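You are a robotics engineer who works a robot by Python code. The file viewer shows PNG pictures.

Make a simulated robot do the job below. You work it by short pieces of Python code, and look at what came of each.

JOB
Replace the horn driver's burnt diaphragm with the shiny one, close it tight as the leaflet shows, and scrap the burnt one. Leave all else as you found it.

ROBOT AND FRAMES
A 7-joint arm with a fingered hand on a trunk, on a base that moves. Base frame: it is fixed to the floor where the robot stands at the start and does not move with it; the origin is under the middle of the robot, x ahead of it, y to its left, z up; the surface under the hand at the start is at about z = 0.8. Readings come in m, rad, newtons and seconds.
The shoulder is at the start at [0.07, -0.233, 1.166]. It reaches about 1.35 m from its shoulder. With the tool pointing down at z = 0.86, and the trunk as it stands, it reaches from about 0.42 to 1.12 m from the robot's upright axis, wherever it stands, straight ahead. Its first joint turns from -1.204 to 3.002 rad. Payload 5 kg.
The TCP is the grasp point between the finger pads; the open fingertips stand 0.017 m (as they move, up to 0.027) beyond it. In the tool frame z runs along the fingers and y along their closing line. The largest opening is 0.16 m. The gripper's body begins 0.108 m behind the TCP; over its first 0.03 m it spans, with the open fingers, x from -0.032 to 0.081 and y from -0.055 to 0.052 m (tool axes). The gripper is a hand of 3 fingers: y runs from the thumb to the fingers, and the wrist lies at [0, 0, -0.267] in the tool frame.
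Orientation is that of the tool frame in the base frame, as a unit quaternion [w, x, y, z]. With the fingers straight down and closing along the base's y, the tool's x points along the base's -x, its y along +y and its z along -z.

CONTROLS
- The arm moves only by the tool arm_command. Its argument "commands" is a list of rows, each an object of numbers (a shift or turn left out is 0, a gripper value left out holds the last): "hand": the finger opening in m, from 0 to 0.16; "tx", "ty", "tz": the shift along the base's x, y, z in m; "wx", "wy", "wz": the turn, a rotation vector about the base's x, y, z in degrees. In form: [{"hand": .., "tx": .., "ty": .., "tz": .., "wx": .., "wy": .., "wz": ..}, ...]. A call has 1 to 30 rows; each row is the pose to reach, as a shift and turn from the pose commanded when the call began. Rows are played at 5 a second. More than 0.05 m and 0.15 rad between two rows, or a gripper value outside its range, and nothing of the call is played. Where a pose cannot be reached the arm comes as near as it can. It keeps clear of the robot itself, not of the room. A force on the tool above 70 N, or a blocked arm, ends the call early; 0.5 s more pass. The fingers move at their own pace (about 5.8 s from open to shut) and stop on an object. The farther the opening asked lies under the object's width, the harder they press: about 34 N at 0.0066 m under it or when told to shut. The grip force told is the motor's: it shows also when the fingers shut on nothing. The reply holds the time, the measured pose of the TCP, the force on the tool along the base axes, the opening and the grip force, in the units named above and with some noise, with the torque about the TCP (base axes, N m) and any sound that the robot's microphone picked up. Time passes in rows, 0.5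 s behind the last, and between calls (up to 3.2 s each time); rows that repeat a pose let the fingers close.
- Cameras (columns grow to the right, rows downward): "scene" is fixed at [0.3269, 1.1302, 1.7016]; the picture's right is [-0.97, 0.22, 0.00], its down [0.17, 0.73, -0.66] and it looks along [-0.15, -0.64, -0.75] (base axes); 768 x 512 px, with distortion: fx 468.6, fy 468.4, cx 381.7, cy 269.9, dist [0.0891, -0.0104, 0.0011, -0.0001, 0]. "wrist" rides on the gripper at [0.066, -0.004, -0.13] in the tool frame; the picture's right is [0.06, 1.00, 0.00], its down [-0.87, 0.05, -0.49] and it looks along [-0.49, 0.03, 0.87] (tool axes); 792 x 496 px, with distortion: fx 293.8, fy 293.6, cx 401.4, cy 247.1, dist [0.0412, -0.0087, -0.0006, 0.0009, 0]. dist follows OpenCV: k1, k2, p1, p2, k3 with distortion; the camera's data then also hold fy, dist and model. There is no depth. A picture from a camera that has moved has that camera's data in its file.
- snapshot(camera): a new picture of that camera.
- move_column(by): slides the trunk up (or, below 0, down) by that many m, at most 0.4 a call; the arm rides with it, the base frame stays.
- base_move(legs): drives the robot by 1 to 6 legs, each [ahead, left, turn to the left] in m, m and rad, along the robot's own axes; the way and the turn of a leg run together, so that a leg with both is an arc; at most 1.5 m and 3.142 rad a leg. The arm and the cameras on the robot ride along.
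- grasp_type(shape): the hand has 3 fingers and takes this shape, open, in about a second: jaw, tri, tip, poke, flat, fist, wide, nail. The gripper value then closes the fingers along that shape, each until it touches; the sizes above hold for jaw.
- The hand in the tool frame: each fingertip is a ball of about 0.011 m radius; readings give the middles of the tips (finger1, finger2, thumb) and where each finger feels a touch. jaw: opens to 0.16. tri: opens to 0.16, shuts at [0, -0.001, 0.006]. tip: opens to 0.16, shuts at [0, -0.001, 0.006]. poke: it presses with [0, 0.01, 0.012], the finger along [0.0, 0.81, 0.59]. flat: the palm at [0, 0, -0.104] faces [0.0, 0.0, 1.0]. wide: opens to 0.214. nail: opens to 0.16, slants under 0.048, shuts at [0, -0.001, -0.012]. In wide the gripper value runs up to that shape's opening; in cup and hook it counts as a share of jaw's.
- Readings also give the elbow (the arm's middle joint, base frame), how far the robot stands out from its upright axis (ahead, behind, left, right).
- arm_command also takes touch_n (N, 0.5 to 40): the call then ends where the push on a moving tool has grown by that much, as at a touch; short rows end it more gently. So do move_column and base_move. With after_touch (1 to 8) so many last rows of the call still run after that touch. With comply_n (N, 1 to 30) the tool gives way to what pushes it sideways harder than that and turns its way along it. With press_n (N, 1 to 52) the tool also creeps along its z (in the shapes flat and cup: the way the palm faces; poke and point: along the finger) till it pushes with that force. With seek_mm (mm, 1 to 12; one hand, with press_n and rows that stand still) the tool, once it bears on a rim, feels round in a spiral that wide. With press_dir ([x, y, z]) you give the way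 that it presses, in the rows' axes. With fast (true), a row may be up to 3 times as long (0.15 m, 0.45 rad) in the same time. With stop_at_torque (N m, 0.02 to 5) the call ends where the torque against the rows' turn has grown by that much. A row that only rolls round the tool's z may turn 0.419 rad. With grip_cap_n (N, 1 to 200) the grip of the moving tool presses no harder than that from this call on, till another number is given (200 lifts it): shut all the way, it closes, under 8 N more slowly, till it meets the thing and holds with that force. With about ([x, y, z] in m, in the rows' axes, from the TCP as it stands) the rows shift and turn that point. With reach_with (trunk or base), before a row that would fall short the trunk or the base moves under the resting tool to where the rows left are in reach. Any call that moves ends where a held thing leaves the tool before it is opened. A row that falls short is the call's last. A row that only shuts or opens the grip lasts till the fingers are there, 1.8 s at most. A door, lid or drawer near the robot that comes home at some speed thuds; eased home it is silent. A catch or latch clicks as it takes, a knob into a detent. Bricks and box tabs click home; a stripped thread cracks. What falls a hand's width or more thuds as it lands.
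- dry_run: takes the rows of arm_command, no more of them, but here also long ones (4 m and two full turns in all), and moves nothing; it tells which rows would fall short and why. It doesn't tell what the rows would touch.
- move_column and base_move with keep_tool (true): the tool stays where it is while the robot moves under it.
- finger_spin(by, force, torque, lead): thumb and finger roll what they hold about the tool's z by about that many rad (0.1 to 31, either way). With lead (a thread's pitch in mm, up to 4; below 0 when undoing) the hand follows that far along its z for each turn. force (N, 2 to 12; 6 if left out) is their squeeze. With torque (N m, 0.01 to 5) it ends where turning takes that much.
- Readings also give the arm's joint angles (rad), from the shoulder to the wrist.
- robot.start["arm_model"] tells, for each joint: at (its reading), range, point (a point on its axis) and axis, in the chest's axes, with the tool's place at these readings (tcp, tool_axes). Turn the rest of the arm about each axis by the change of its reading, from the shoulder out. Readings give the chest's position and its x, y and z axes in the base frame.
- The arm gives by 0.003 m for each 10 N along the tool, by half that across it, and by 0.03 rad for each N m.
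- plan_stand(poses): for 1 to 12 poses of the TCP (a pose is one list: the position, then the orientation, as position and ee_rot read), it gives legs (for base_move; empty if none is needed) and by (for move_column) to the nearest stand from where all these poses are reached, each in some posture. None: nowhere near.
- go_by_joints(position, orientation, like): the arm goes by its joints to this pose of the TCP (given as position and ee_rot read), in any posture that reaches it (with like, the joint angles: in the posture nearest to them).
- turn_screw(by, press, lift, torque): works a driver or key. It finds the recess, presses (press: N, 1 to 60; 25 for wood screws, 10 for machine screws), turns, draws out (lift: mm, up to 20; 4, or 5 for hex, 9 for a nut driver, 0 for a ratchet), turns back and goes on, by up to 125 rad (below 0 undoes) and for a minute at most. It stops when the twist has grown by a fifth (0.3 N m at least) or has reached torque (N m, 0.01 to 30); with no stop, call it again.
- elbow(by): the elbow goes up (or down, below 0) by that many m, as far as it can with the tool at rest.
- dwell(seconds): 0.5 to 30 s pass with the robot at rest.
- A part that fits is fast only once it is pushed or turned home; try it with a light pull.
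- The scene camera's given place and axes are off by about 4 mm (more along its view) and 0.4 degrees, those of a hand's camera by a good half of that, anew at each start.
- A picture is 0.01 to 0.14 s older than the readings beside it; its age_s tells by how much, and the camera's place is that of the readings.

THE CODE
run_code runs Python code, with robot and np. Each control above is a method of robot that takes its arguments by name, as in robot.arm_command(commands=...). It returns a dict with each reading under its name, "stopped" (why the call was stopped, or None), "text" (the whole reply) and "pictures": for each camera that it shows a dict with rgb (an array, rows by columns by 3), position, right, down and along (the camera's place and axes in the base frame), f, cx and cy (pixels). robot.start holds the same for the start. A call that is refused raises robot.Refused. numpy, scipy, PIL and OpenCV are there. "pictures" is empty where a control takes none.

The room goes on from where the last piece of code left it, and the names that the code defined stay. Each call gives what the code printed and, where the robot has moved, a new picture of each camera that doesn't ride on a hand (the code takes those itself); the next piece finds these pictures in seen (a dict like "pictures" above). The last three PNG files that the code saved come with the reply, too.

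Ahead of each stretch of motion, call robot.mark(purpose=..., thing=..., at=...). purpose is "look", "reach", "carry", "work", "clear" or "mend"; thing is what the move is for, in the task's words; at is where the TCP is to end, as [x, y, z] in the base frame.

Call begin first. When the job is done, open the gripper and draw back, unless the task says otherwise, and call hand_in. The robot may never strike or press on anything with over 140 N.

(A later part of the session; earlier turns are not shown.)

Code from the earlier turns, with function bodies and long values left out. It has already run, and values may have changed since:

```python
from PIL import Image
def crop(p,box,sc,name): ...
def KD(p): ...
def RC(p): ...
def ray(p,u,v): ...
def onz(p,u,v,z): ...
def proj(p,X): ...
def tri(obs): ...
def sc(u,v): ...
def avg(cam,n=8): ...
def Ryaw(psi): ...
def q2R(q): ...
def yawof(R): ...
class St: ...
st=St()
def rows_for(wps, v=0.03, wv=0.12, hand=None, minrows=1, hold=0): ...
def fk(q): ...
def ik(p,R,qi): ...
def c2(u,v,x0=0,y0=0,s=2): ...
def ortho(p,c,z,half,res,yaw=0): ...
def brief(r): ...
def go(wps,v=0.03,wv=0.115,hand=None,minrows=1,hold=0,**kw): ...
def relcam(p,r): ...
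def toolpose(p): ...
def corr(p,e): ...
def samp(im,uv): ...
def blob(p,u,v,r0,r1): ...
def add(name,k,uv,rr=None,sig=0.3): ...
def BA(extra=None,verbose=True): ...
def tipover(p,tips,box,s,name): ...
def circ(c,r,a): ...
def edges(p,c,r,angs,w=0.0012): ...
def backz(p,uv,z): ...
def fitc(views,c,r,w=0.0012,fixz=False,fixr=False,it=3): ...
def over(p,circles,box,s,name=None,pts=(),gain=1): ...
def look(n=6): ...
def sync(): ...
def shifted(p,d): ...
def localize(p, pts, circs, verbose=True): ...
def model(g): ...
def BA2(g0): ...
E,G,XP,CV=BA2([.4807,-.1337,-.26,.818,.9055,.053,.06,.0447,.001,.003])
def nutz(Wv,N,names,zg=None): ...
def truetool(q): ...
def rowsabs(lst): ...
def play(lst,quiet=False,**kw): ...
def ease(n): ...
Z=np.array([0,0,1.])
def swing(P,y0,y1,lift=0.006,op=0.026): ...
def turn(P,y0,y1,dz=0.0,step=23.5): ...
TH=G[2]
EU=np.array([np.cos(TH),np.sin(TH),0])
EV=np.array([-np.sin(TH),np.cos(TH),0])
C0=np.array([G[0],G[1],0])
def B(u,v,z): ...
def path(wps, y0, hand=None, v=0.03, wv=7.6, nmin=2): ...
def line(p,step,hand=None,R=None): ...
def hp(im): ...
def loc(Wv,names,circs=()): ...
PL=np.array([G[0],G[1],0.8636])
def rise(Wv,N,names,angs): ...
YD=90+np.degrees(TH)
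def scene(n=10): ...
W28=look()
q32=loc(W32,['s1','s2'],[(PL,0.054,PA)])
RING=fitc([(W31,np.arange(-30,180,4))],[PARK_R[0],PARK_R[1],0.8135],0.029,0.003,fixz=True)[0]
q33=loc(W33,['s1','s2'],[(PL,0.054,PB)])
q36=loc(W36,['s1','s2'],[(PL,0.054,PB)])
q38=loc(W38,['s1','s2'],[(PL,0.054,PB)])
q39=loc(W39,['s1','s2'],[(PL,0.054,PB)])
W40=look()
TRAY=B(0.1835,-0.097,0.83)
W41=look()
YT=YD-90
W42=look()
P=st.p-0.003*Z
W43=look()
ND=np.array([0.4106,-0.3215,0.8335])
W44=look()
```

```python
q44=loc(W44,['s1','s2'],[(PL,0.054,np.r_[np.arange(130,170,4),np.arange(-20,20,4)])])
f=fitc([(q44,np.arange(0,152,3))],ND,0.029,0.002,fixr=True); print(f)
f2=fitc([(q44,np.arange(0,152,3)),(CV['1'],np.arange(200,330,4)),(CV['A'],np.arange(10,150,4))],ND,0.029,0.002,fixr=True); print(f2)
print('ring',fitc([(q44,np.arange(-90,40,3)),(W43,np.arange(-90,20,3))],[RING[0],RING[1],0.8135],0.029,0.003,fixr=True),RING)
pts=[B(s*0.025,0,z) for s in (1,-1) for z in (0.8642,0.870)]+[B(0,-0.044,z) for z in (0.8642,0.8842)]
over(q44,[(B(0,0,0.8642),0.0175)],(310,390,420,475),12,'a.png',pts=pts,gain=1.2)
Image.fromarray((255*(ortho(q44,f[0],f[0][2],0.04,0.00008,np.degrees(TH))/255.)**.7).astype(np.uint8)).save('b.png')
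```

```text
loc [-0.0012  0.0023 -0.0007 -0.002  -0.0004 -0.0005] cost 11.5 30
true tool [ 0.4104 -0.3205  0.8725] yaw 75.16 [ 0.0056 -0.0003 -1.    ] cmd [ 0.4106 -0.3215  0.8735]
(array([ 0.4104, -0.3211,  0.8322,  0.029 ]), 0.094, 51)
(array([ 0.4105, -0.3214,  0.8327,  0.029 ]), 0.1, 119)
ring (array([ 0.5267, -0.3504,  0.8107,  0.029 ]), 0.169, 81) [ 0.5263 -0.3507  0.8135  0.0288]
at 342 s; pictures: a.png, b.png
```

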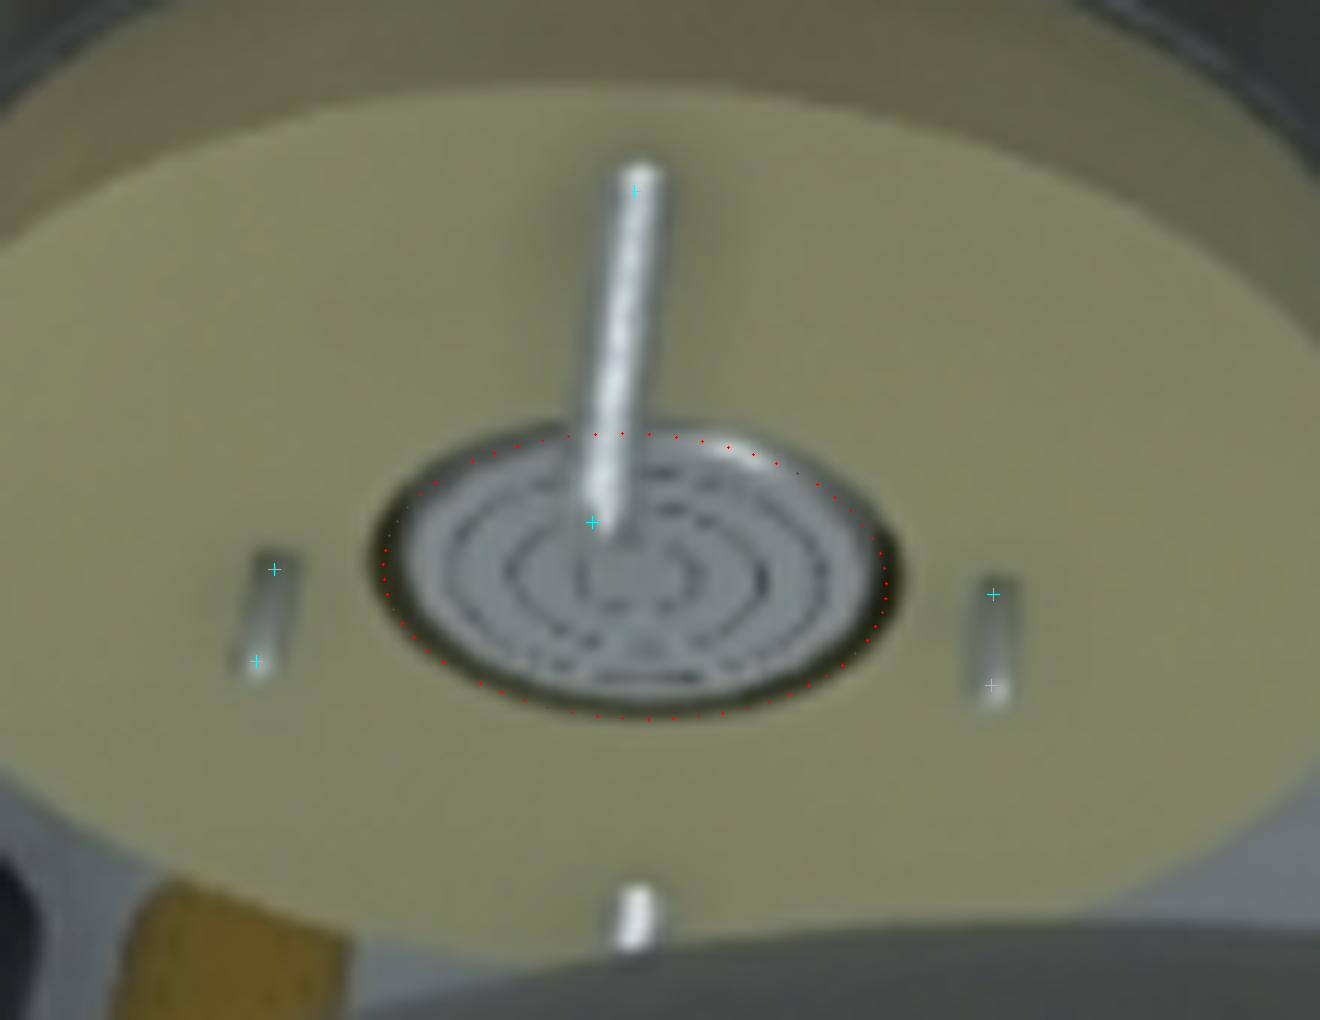

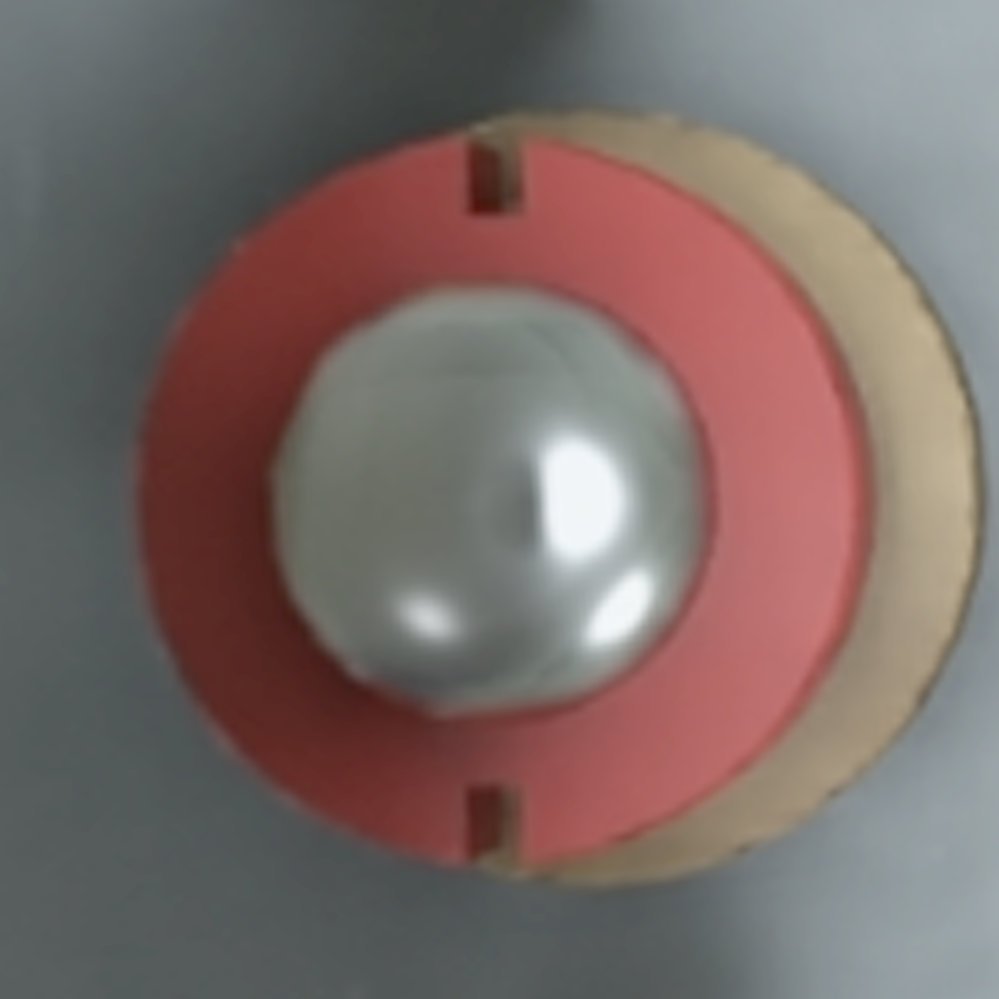

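```python
st.p=0.3*st.p+0.7*truetool(q44)[0]
ND=np.array([0.4104,-0.3212,0.8324])
r=play(path([(ND+0.005*Z,YD)],YD,0.06,v=0.011))
W45=look()
def intool(Wv,X):
    t,R=toolpose(Wv); return R.T@(np.array(X[:3])-t)
f=fitc([(W45,np.arange(25,125,3))],ND,0.029,0.002,fixr=True); print(f,intool(W45,f[0]))
f=fitc([(W45,np.r_[np.arange(25,125,3),np.arange(200,310,3)])],ND,0.029,0.001,fixr=True); print(f,intool(W45,f[0]))
Image.fromarray(np.hstack([over(Wv,[],(290,80,510,320),3.5,gain=1.3) for Wv in (W28,W45)])).save('a.png')
Image.fromarray((255*(ortho(W45,toolpose(W45)[0],toolpose(W45)[0][2]-0.005,0.04,0.00008,np.degrees(TH))/255.)**.7).astype(np.uint8)).save('b.png')
```

```text
t 343.8 pos [ 0.4114 -0.3217  0.8356] yaw 75.14 z [ 0.006 -0.001 -1.   ] F [0.3, -1.0, -0.4] M [-0.04, 0.0, 0.01] w 0.0603 g 0.1 stopped None
    fingertips: [[0.0141, 0.0398, 0.006], [-0.0145, 0.04, 0.0059], [0.0005, -0.0418, 0.0045]]
    joint angles: [0.241, 2.037, -0.63, 2.077, -1.038, 0.218, -0.941]
    joints allow a turn about the tool's z of: [4.014, -2.094]
tool [ 0.4112 -0.3213  0.8385] yaw 75.23 [ 0.003   0.0001 -1.    ]
(array([ 0.412 , -0.3225,  0.8351,  0.029 ]), 0.094, 34) [ 0.0009 -0.001   0.0034]
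(array([ 0.4121, -0.3211,  0.8332,  0.029 ]), 0.188, 71) [-0.0005 -0.0007  0.0054]
at 344 s; pictures: scene, a.png, b.png
```

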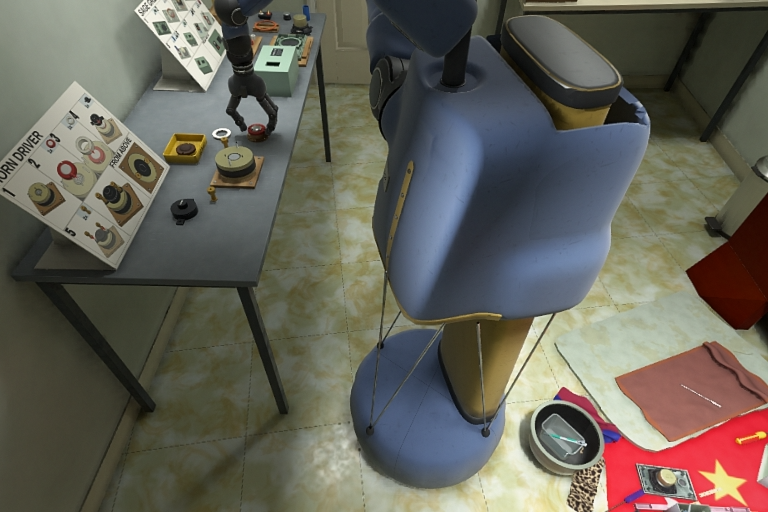

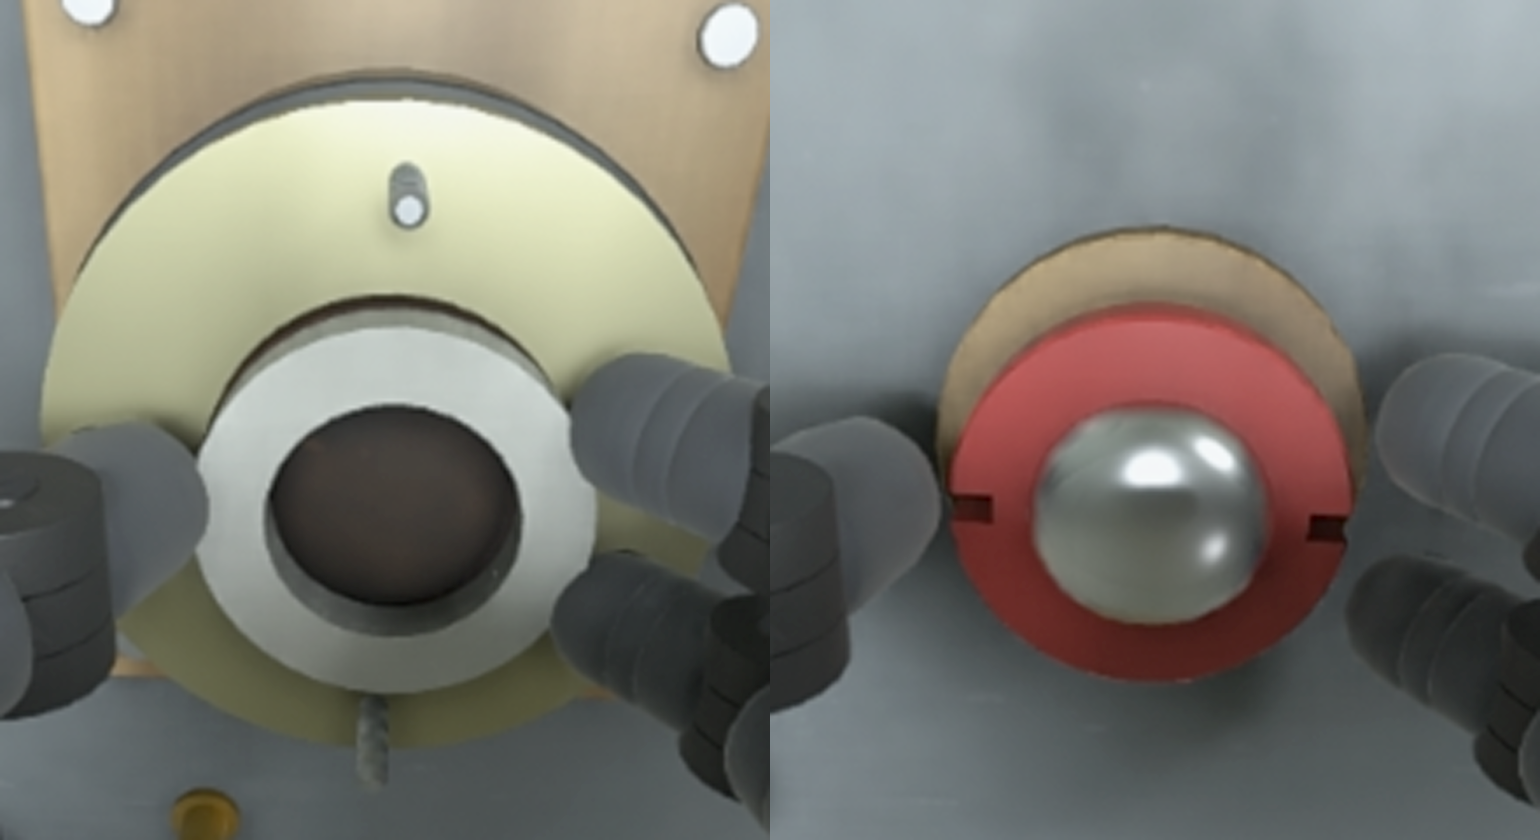

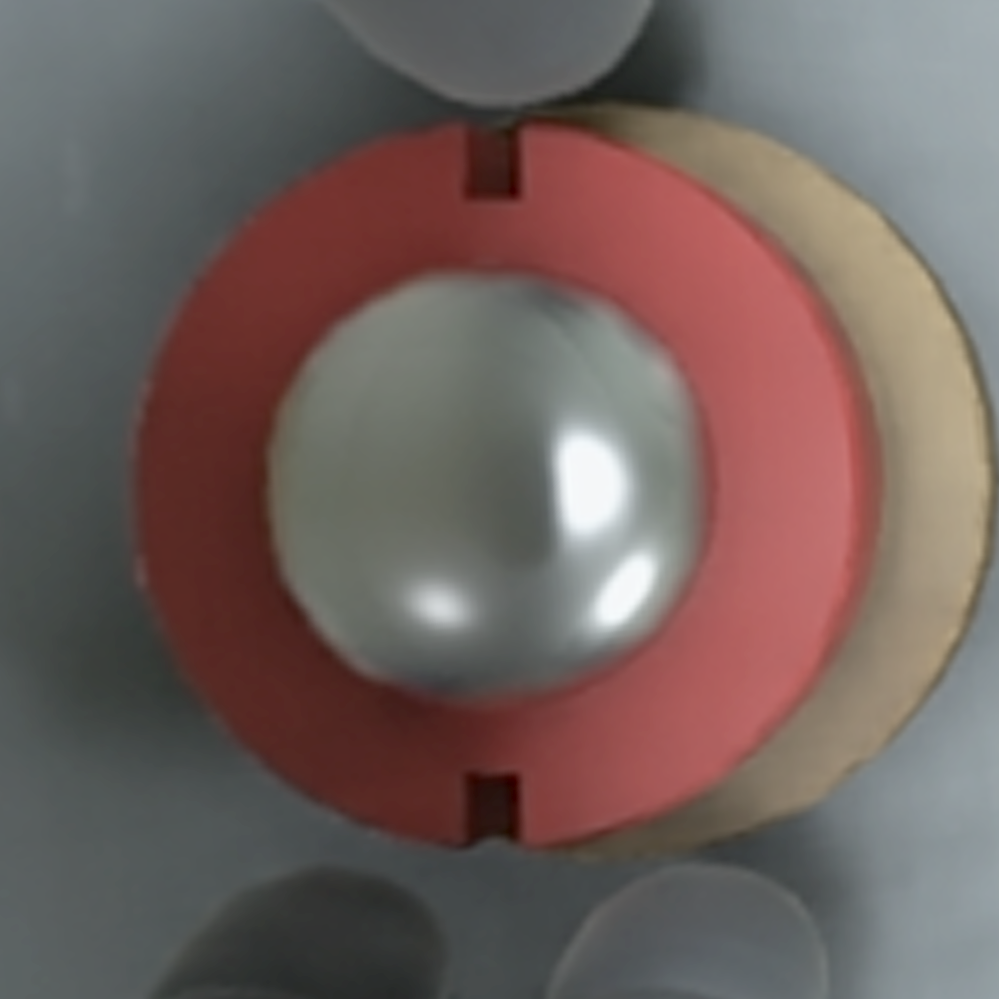

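```python
P=st.p+0.0016*EU+0.0004*EV
r=play([(P,st.R,0.056),(P,st.R,0.03),(P,st.R,0.03),(P,st.R,0.03)],grip_cap_n=8)
W46=look()
robot.mark(purpose='carry',thing="shiny diaphragm",at=B(0,0,0.880).tolist())
r=play([(P+d*Z,st.R,None) for d in (0.001,0.003,0.006,0.010)])
W47=look()
def tortho(Wv,dz,half=0.04,res=0.0001,g=.7):
    t,R=toolpose(Wv); q=dict(Wv); 
    # picture as seen in the tool frame (x toward the camera side)
    M=Ryaw(90)@R.T; q['position']=M@(Wv['position']-t); q['right'],q['down'],q['along']=RC(Wv)@M.T
    return (255*(ortho(q,[0,0],-dz,half,res)/255.)**g).astype(np.uint8)
Image.fromarray(np.hstack([tortho(Wv,0.005) for Wv in (W46,W47)])).save('a.png')
crop(avg('scene'),(215,85,295,155),12,'b.png')
```

```text
t 345.1 pos [ 0.4145 -0.322   0.8361] yaw 75.14 z [ 0.006 -0.001 -1.   ] F [-0.5, 0.0, -0.1] M [-0.02, 0.0, 0.05] w 0.0512 g 7.3 stopped None
    mean force: [-0.04, -0.24, 1.5]
    fingertips: [[0.0149, 0.0367, 0.0058], [-0.0146, 0.0361, 0.006], [0.0, -0.0365, 0.0042]]
    touch: [[0.0114, 0.0273, 0.0061], [-0.0107, 0.028, 0.0065], [-0.0002, -0.0273, 0.0069]]
    joint angles: [0.237, 2.033, -0.625, 2.073, -1.042, 0.218, -0.941]
    joints allow a turn about the tool's z of: [4.014, -2.094]
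tool [ 0.4121 -0.322   0.8369] yaw 75.09 [ 0.0051  0.0002 -1.    ]
t 346.5 pos [ 0.4125 -0.322   0.8467] yaw 75.14 z [ 0.006 -0.001 -1.   ] F [0.1, -0.3, -0.1] M [0.01, 0.03, -0.01] w 0.0512 g 7.4 stopped None
    fingertips: [[0.0149, 0.0367, 0.0058], [-0.0146, 0.0361, 0.006], [0.0, -0.0365, 0.0042]]
    touch: [[0.0113, 0.0287, 0.0073], [-0.0109, 0.0279, 0.0055], [0.0005, -0.0274, 0.0072]]
    joint angles: [0.244, 2.047, -0.62, 2.075, -1.047, 0.236, -0.941]
    joints allow a turn about the tool's z of: [4.014, -2.094]
tool [ 0.4125 -0.3221  0.8479] yaw 75.00 [ 0.005  -0.0001 -1.    ]
at 347 s; pictures: scene, a.png, b.png
```

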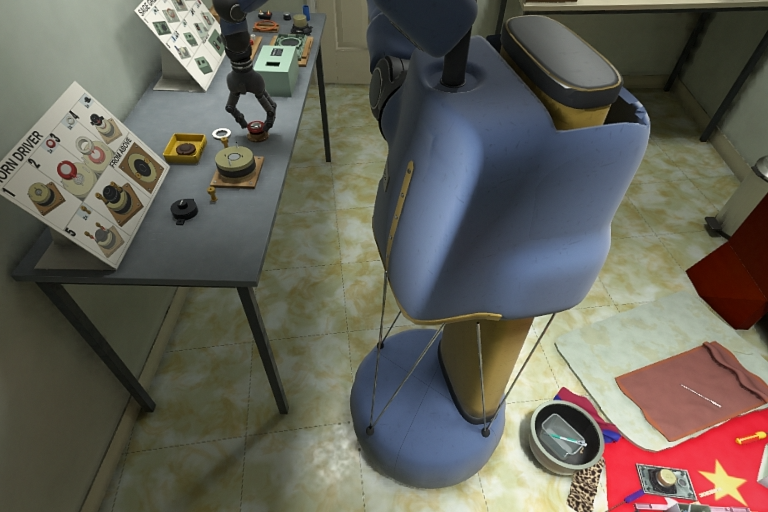

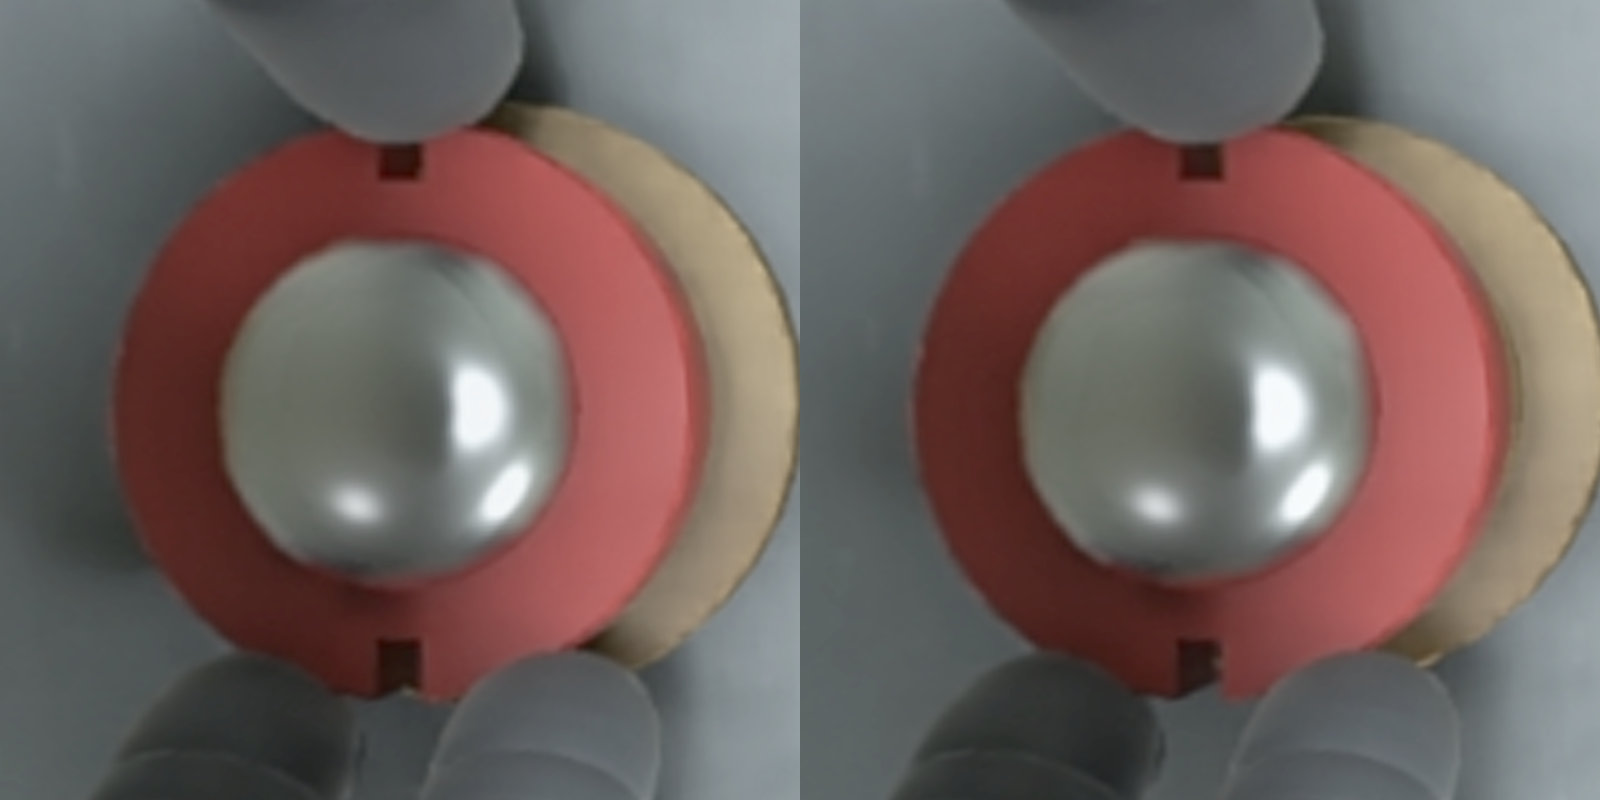

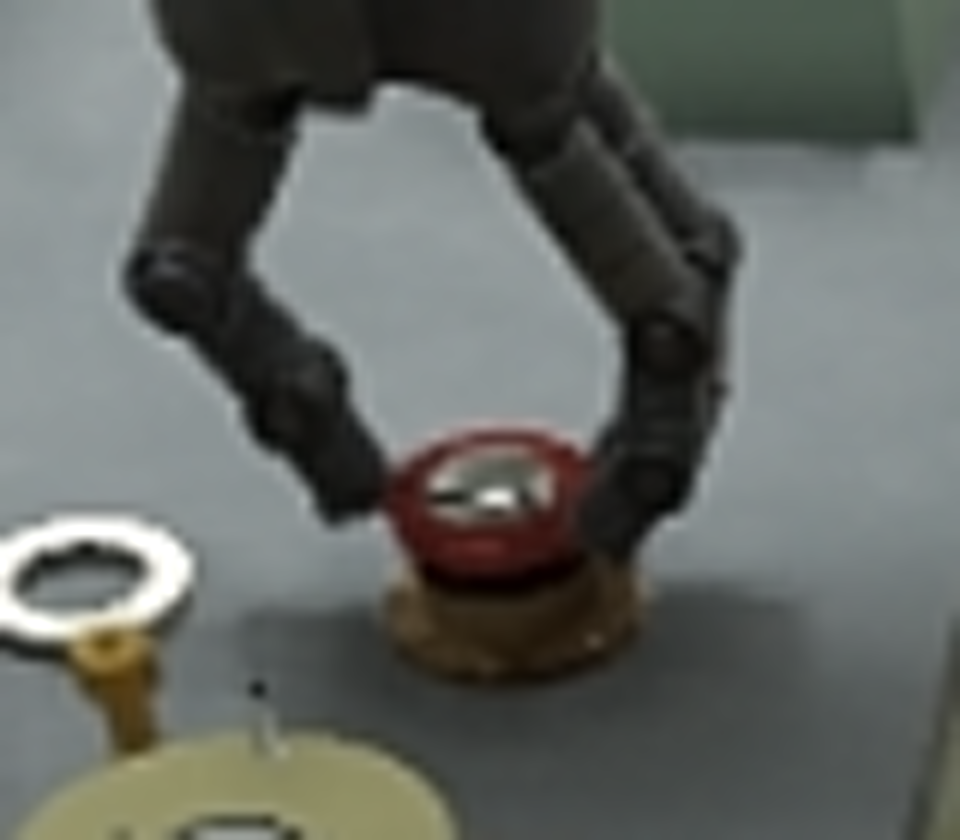

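```python
r=play(path([(ND+[0.006,0.015,0.065],YD),(B(-0.005,-0.085,0.928),YD),(B(0.001,-0.005,0.917),YD),(B(0.001,0,0.892),YD)],YD,v=0.02))
W48=look(10); PC=np.r_[np.arange(200,240,3),np.arange(270,312,3),np.arange(45,65,3),np.arange(85,115,3)]
q48=loc(W48,['s1','s2'],[(PL,0.054,PC)])
Image.fromarray(np.hstack([tortho(Wv,0.005) for Wv in (W47,W48)])).save('a.png')
over(q48,[(PL,0.054)],(280,60,520,320),4,'b.png',pts=[B(0,s*.044,0.8845) for s in (1,-1)]+[B(s*.025,0,0.8702) for s in (1,-1)]);
for qq in (q32,q33,q36,q38,q39):
    o=[]
    for s_ in (1,-1):
        X=backz(qq,[blob(qq,*proj(qq,B(s_*.025,0,0.8702))[0],0.8,3.6)],0.8702)[0]; o+=[(X-C0)@EU*1e3,(X-C0)@EV*1e3]
    X=backz(qq,[blob(qq,*proj(qq,B(0,-.044,0.8845))[0],1.5,5.5)],0.8845)[0]; o+=[(X-C0)@EU*1e3,(X-C0)@EV*1e3]
    print(np.round(o,2))
```

```text
t 349.9 pos [ 0.4831 -0.1362  0.892 ] yaw 75.14 z [-0.003 -0.002 -1.   ] F [0.6, 0.8, 0.4] M [0.01, 0.03, -0.03] w 0.0512 g 8.6 stopped None
    fingertips: [[0.0149, 0.0367, 0.0058], [-0.0146, 0.0361, 0.006], [0.0, -0.0365, 0.0042]]
    touch: [[0.0114, 0.0278, 0.0059], [-0.0104, 0.0285, 0.0062], [-0.0001, -0.0273, 0.0074]]
    joint angles: [-0.182, 2.077, 0.016, 2.265, -1.112, 0.253, -0.499]
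    joints allow a turn about the tool's z of: [3.491, -2.443]
tool [ 0.4815 -0.133   0.8937] yaw 75.04 [-0.0011  0.0005 -1.    ]
loc [-0.0001 -0.0008 -0.0007 -0.0024 -0.0004  0.0007] cost 7.3 55
true tool [ 0.4814 -0.1342  0.8928] yaw 75.08 [-0.0007 -0.0019 -1.    ] cmd [ 0.482  -0.1337  0.892 ]
[ 25.15   0.4  -25.1    0.37  -0.22 -43.92]
[ 25.32   0.53 -25.19   0.47  -0.07 -43.8 ]
[ 25.25   0.44 -25.15   0.44   0.   -43.83]
[ 25.17   0.46 -25.2    0.52   0.02 -43.79]
[ 25.23   0.48 -25.27   0.58  -0.02 -43.81]
at 350 s; pictures: scene, a.png, b.png
```

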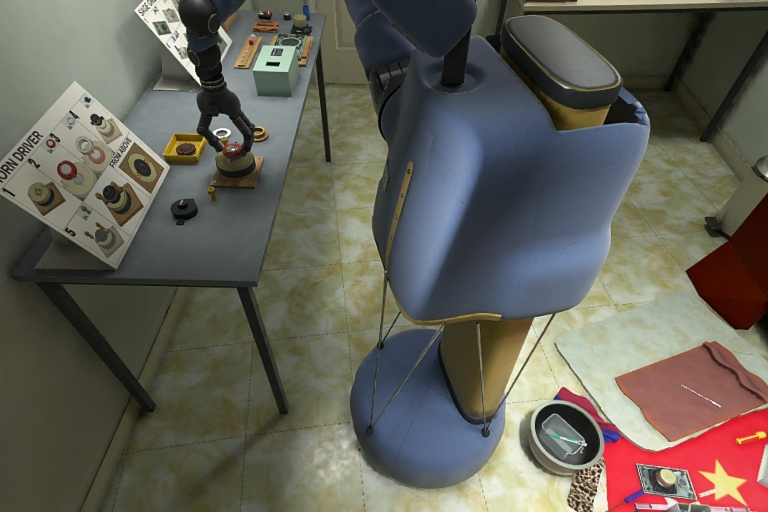

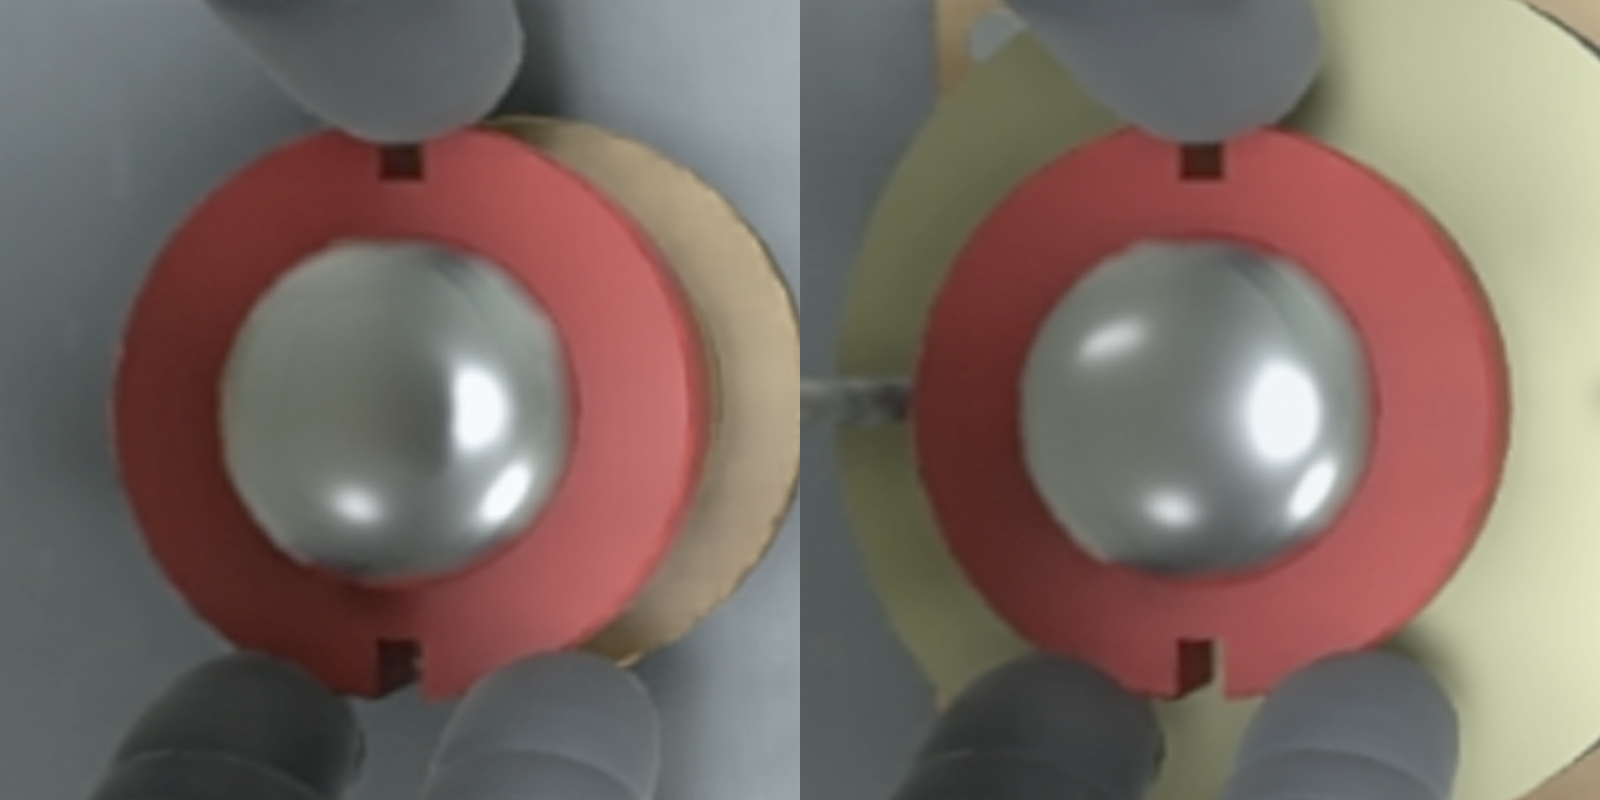

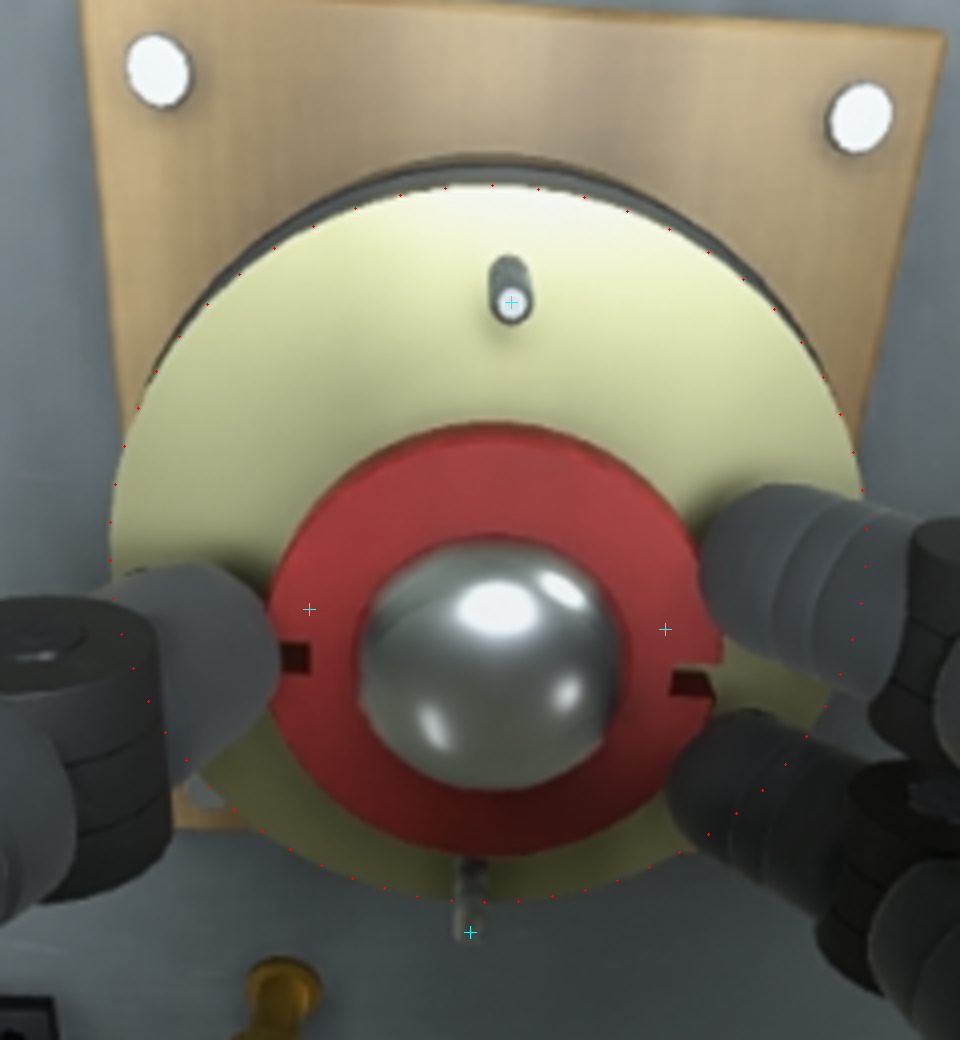

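```python
def uvmm(X): return np.round([(X[:3]-C0)@EU*1e3,(X[:3]-C0)@EV*1e3],2)
DT=np.array([0.00015,0.00105,0.005])
st.p=truetool(q48)[0]
TG=B(0.00105,0.0004,0.8835)
r=play(line(TG,0.003,R=Ryaw(YD+0.25))+[(TG,Ryaw(YD+0.25),None)])
W49=look(10); q49=loc(W49,['s1','s2'],[(PL,0.054,PC)]); t,R=truetool(q49); print('dia centre',uvmm(t+R@DT),(t+R@DT)[2])
over(q49,[],(330,150,480,290),7,'b.png',pts=[B(s*.0252,0.00045,0.8702) for s in (1,-1)],gain=1.4);
```

```text
t 351.3 pos [ 0.4842 -0.1343  0.8818] yaw 75.14 z [-0.003 -0.002 -1.   ] F [0.9, -0.3, 0.0] M [0.01, -0.03, 0.0] w 0.0512 g 8.2 stopped None
    fingertips: [[0.0149, 0.0367, 0.0058], [-0.0146, 0.0361, 0.006], [0.0, -0.0365, 0.0042]]
    touch: [[0.0105, 0.0279, 0.0059], [-0.0101, 0.0285, 0.0056], [-0.0001, -0.0268, 0.0073]]
    joint angles: [-0.202, 2.07, 0.017, 2.262, -1.101, 0.237, -0.499]
    joints allow a turn about the tool's z of: [3.491, -2.443]
tool [ 0.4834 -0.1346  0.8828] yaw 75.06 [-0.0002  0.0003 -1.    ]
loc [-0.0011  0.0007  0.0004 -0.0009  0.0004  0.0008] cost 11.3 55
true tool [ 0.4822 -0.1339  0.8832] yaw 75.11 [-0.0007 -0.0006 -1.    ] cmd [ 0.4821 -0.1334  0.8835]
dia centre [ 0.23 -0.31] 0.8781931011708433
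at 351 s; pictures: scene, b.png
```

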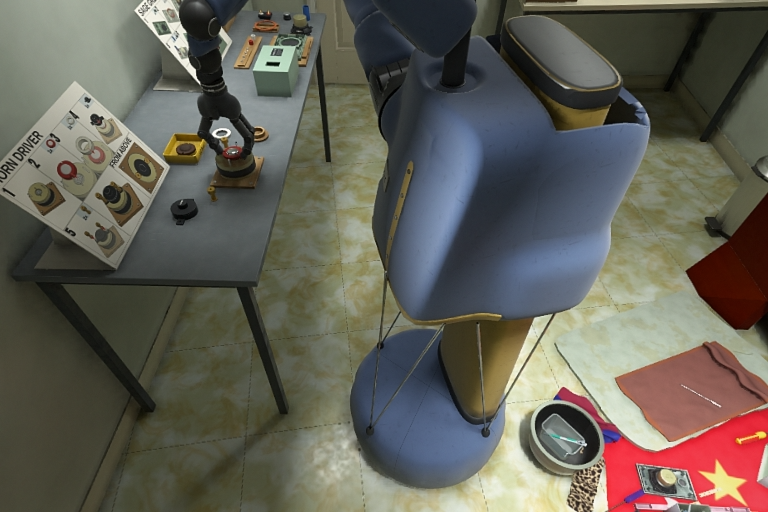

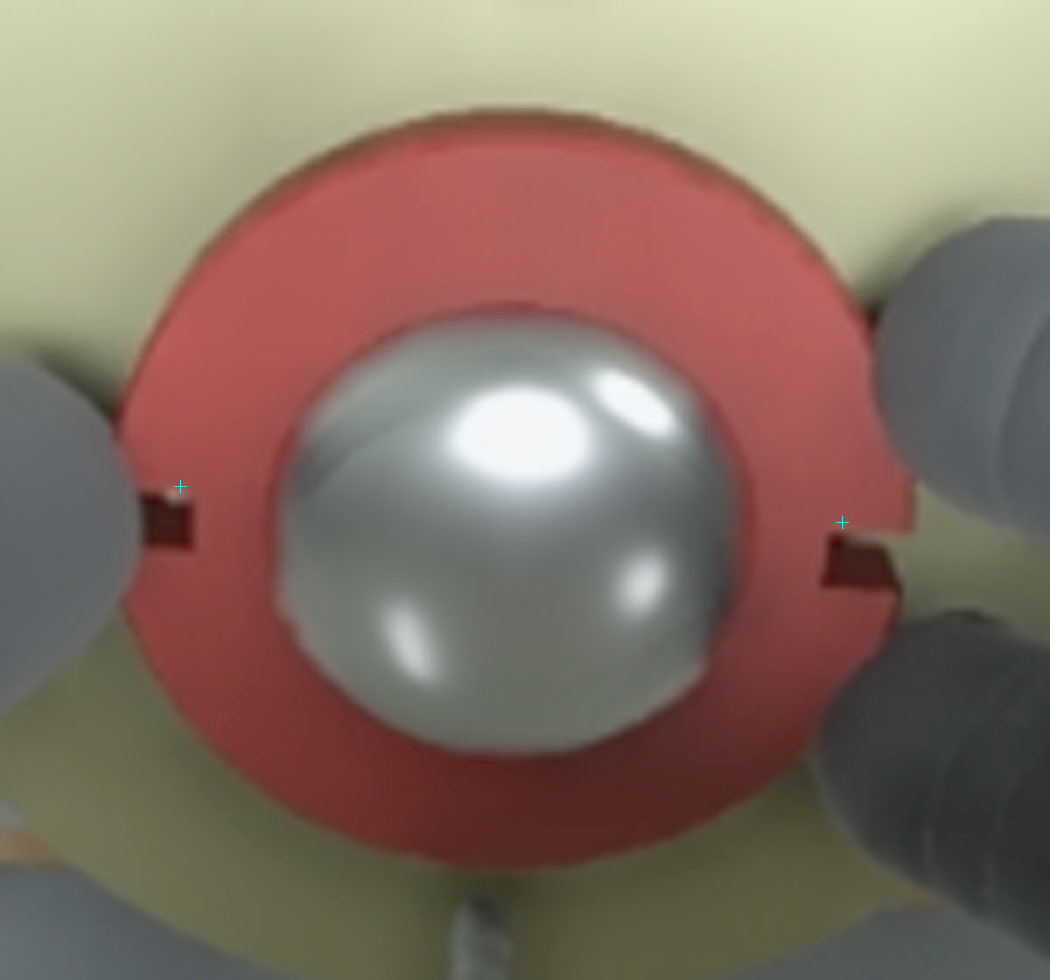

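```python
P=st.p+0.0005*EV-0.0002*EU
r=play([(P-d*Z,st.R,None) for d in (0.0005,0.0012,0.002,0.0028,0.0035,0.0042,0.005)],touch_n=2)
W50=look(10); q50=loc(W50,['s1','s2'],[(PL,0.054,PC)]); t,R=truetool(q50); print('dia centre',uvmm(t+R@DT),(t+R@DT)[2])
over(q50,[],(330,150,480,290),7,'b.png',gain=1.4)
Image.fromarray(np.hstack([tortho(Wv,0.005) for Wv in (W49,W50)])).save('a.png')
```

```text
t 353.3 pos [ 0.4844 -0.1336  0.8781] yaw 75.14 z [-0.003  0.    -1.   ] F [-0.2, -0.5, 0.3] M [0.02, 0.02, 0.0] w 0.0512 g 8.3 stopped stopped in row 7: the force on the tool changed by as much as was asked; the commanded pose now lies on the row's line, as far along as the tool got
    fingertips: [[0.0149, 0.0367, 0.0058], [-0.0146, 0.0361, 0.006], [0.0, -0.0365, 0.0042]]
    touch: [[0.0111, 0.0282, 0.0059], [-0.0106, 0.0279, 0.0059], [0.0007, -0.0274, 0.0068]]
    joint angles: [-0.211, 2.068, 0.021, 2.265, -1.098, 0.23, -0.496]
    joints allow a turn about the tool's z of: [3.491, -2.443]
    stopped in row 7: the force on the tool changed by as much as was asked; the commanded pose now lies on the row's line, as far along as the tool got
tool [ 0.4809 -0.1327  0.8794] yaw 75.19 [-0.0012 -0.0006 -1.    ]
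loc [ 0.0009  0.      0.0001 -0.0002 -0.0004 -0.0013] cost 9.9 55
true tool [ 0.482  -0.1327  0.8795] yaw 75.11 [-0.0008 -0.0009 -1.    ] cmd [ 0.4844 -0.1336  0.8781]
dia centre [-0.31  0.88] 0.8745085895623734
at 353 s; pictures: scene, b.png, a.png
```

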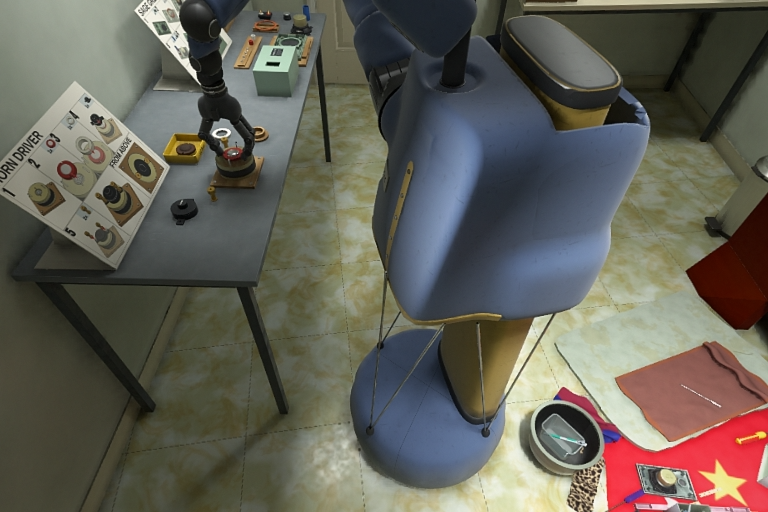

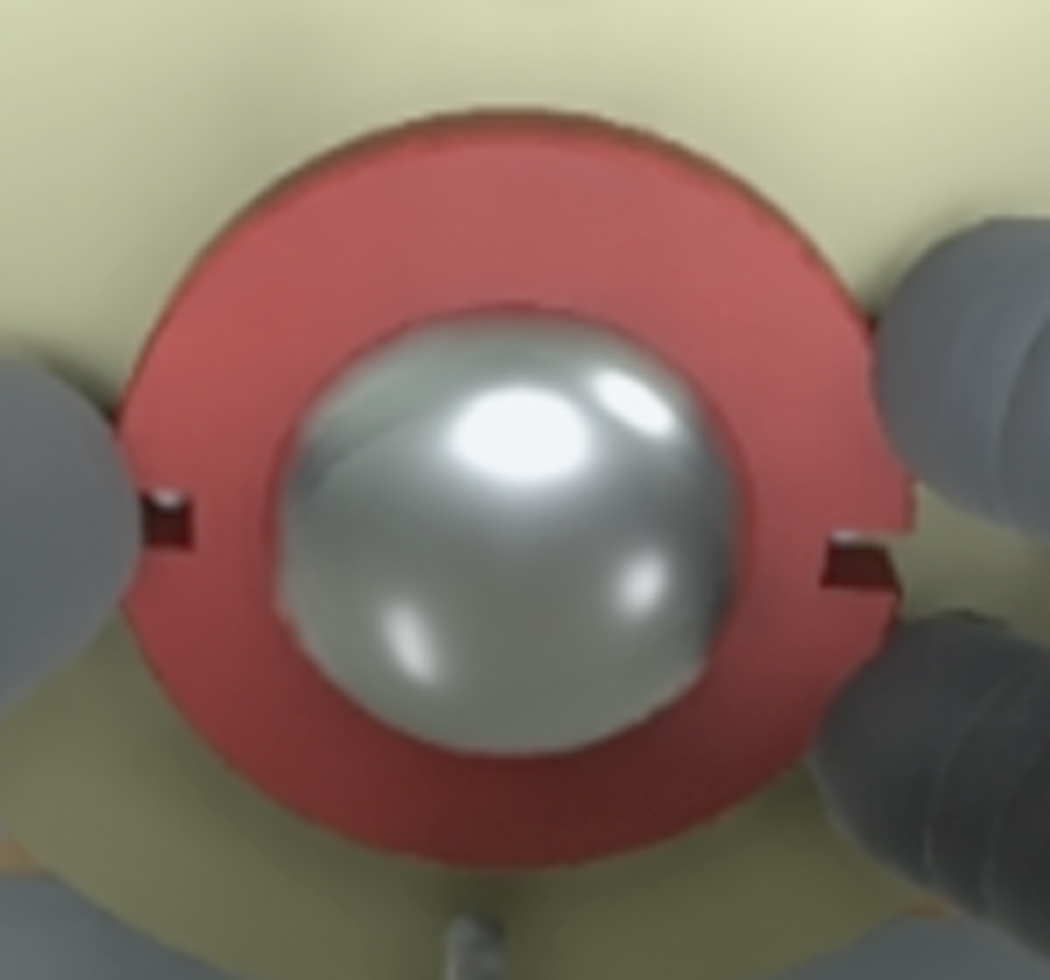

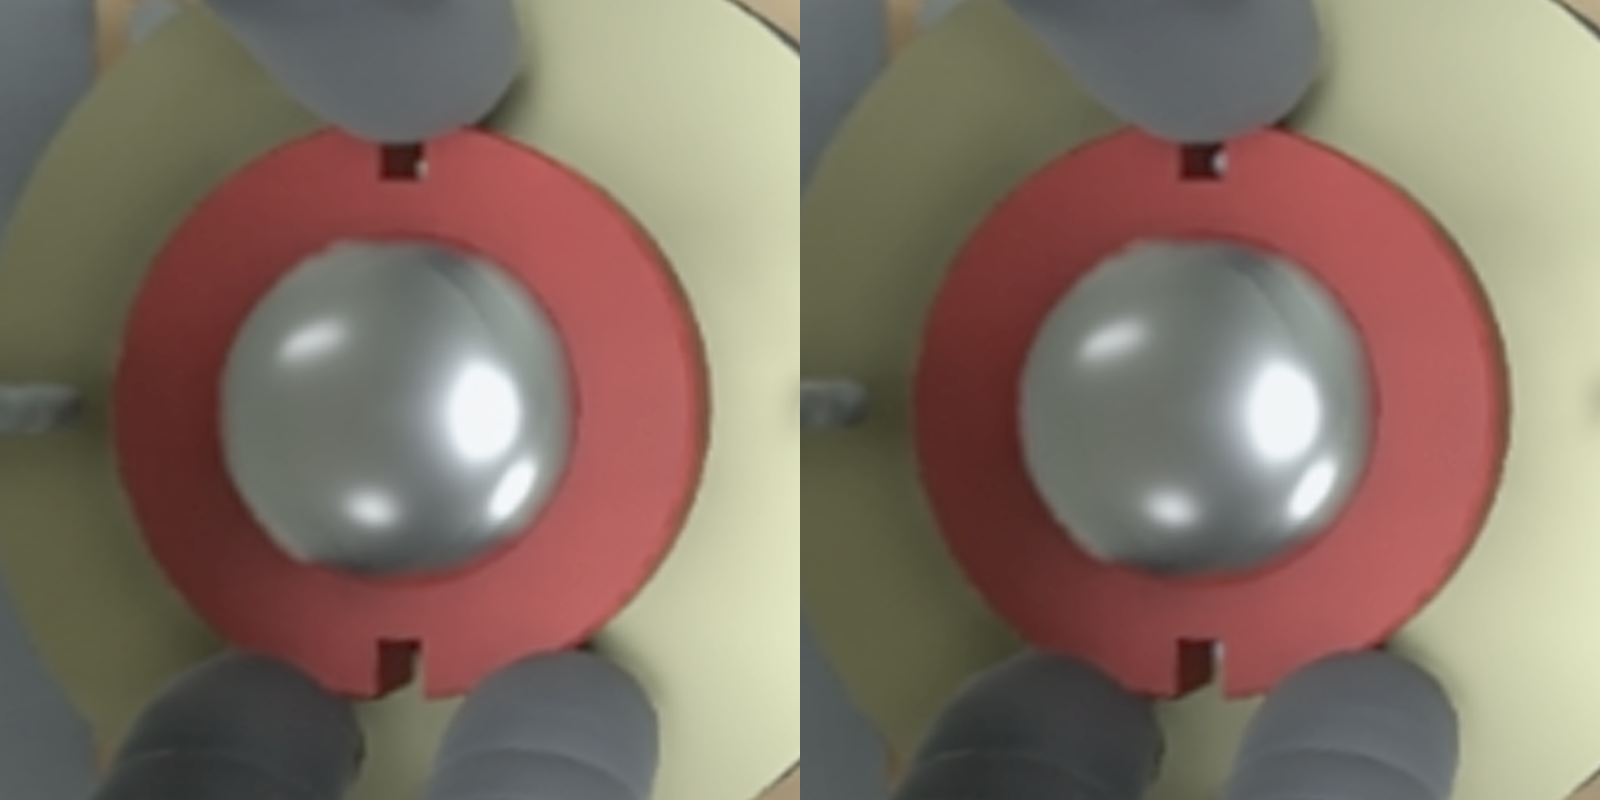

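```python
st.p=truetool(q50)[0]; st.R=Ryaw(YD)
robot.mark(purpose='clear',thing="shiny diaphragm",at=B(0,0,0.90).tolist())
P=st.p+0.0002*Z-0.0002*EV
r=play([(P,st.R,0.06),(P,st.R,0.06)])
W51=look(10); q51=loc(W51,['s1','s2'],[(PL,0.054,PC)])
print(fitc([(q51,np.arange(15,135,3))],B(0,0,0.871),0.029,0.002,fixr=True))
def wortho(q,z,half=0.04,res=0.0001,g=.7,c=None): return (255*(ortho(q,C0 if c is None else c,z,half,res,np.degrees(TH))/255.)**g).astype(np.uint8)
Image.fromarray(np.hstack([wortho(q,0.8705) for q in (q33,q51)])).save('a.png')
crop(avg('scene'),(195,115,275,195),11,'b.png')
```

```text
t 354.5 pos [ 0.4835 -0.1334  0.8785] yaw 75.14 z [-0.003 -0.002 -1.   ] F [-0.1, -0.3, -0.5] M [0.01, 0.0, 0.01] w 0.0603 g 0.1 stopped None
    fingertips: [[0.0151, 0.0405, 0.0063], [-0.0143, 0.0416, 0.0063], [-0.0004, -0.0407, 0.0035]]
    joint angles: [-0.209, 2.068, 0.019, 2.264, -1.1, 0.23, -0.497]
    joints allow a turn about the tool's z of: [3.491, -2.443]
tool [ 0.4824 -0.135   0.8797] yaw 75.17 [-0.0008 -0.001  -1.    ]
loc [-0.0004  0.0016  0.     -0.0001  0.0002 -0.0006] cost 8.3 55
true tool [ 0.4821 -0.1334  0.8798] yaw 75.13 [-0.001  -0.0011 -1.    ] cmd [ 0.482  -0.1329  0.8797]
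(array([ 0.4811, -0.1353,  0.8728,  0.029 ]), 0.073, 40)
at 355 s; pictures: scene, a.png, b.png
```

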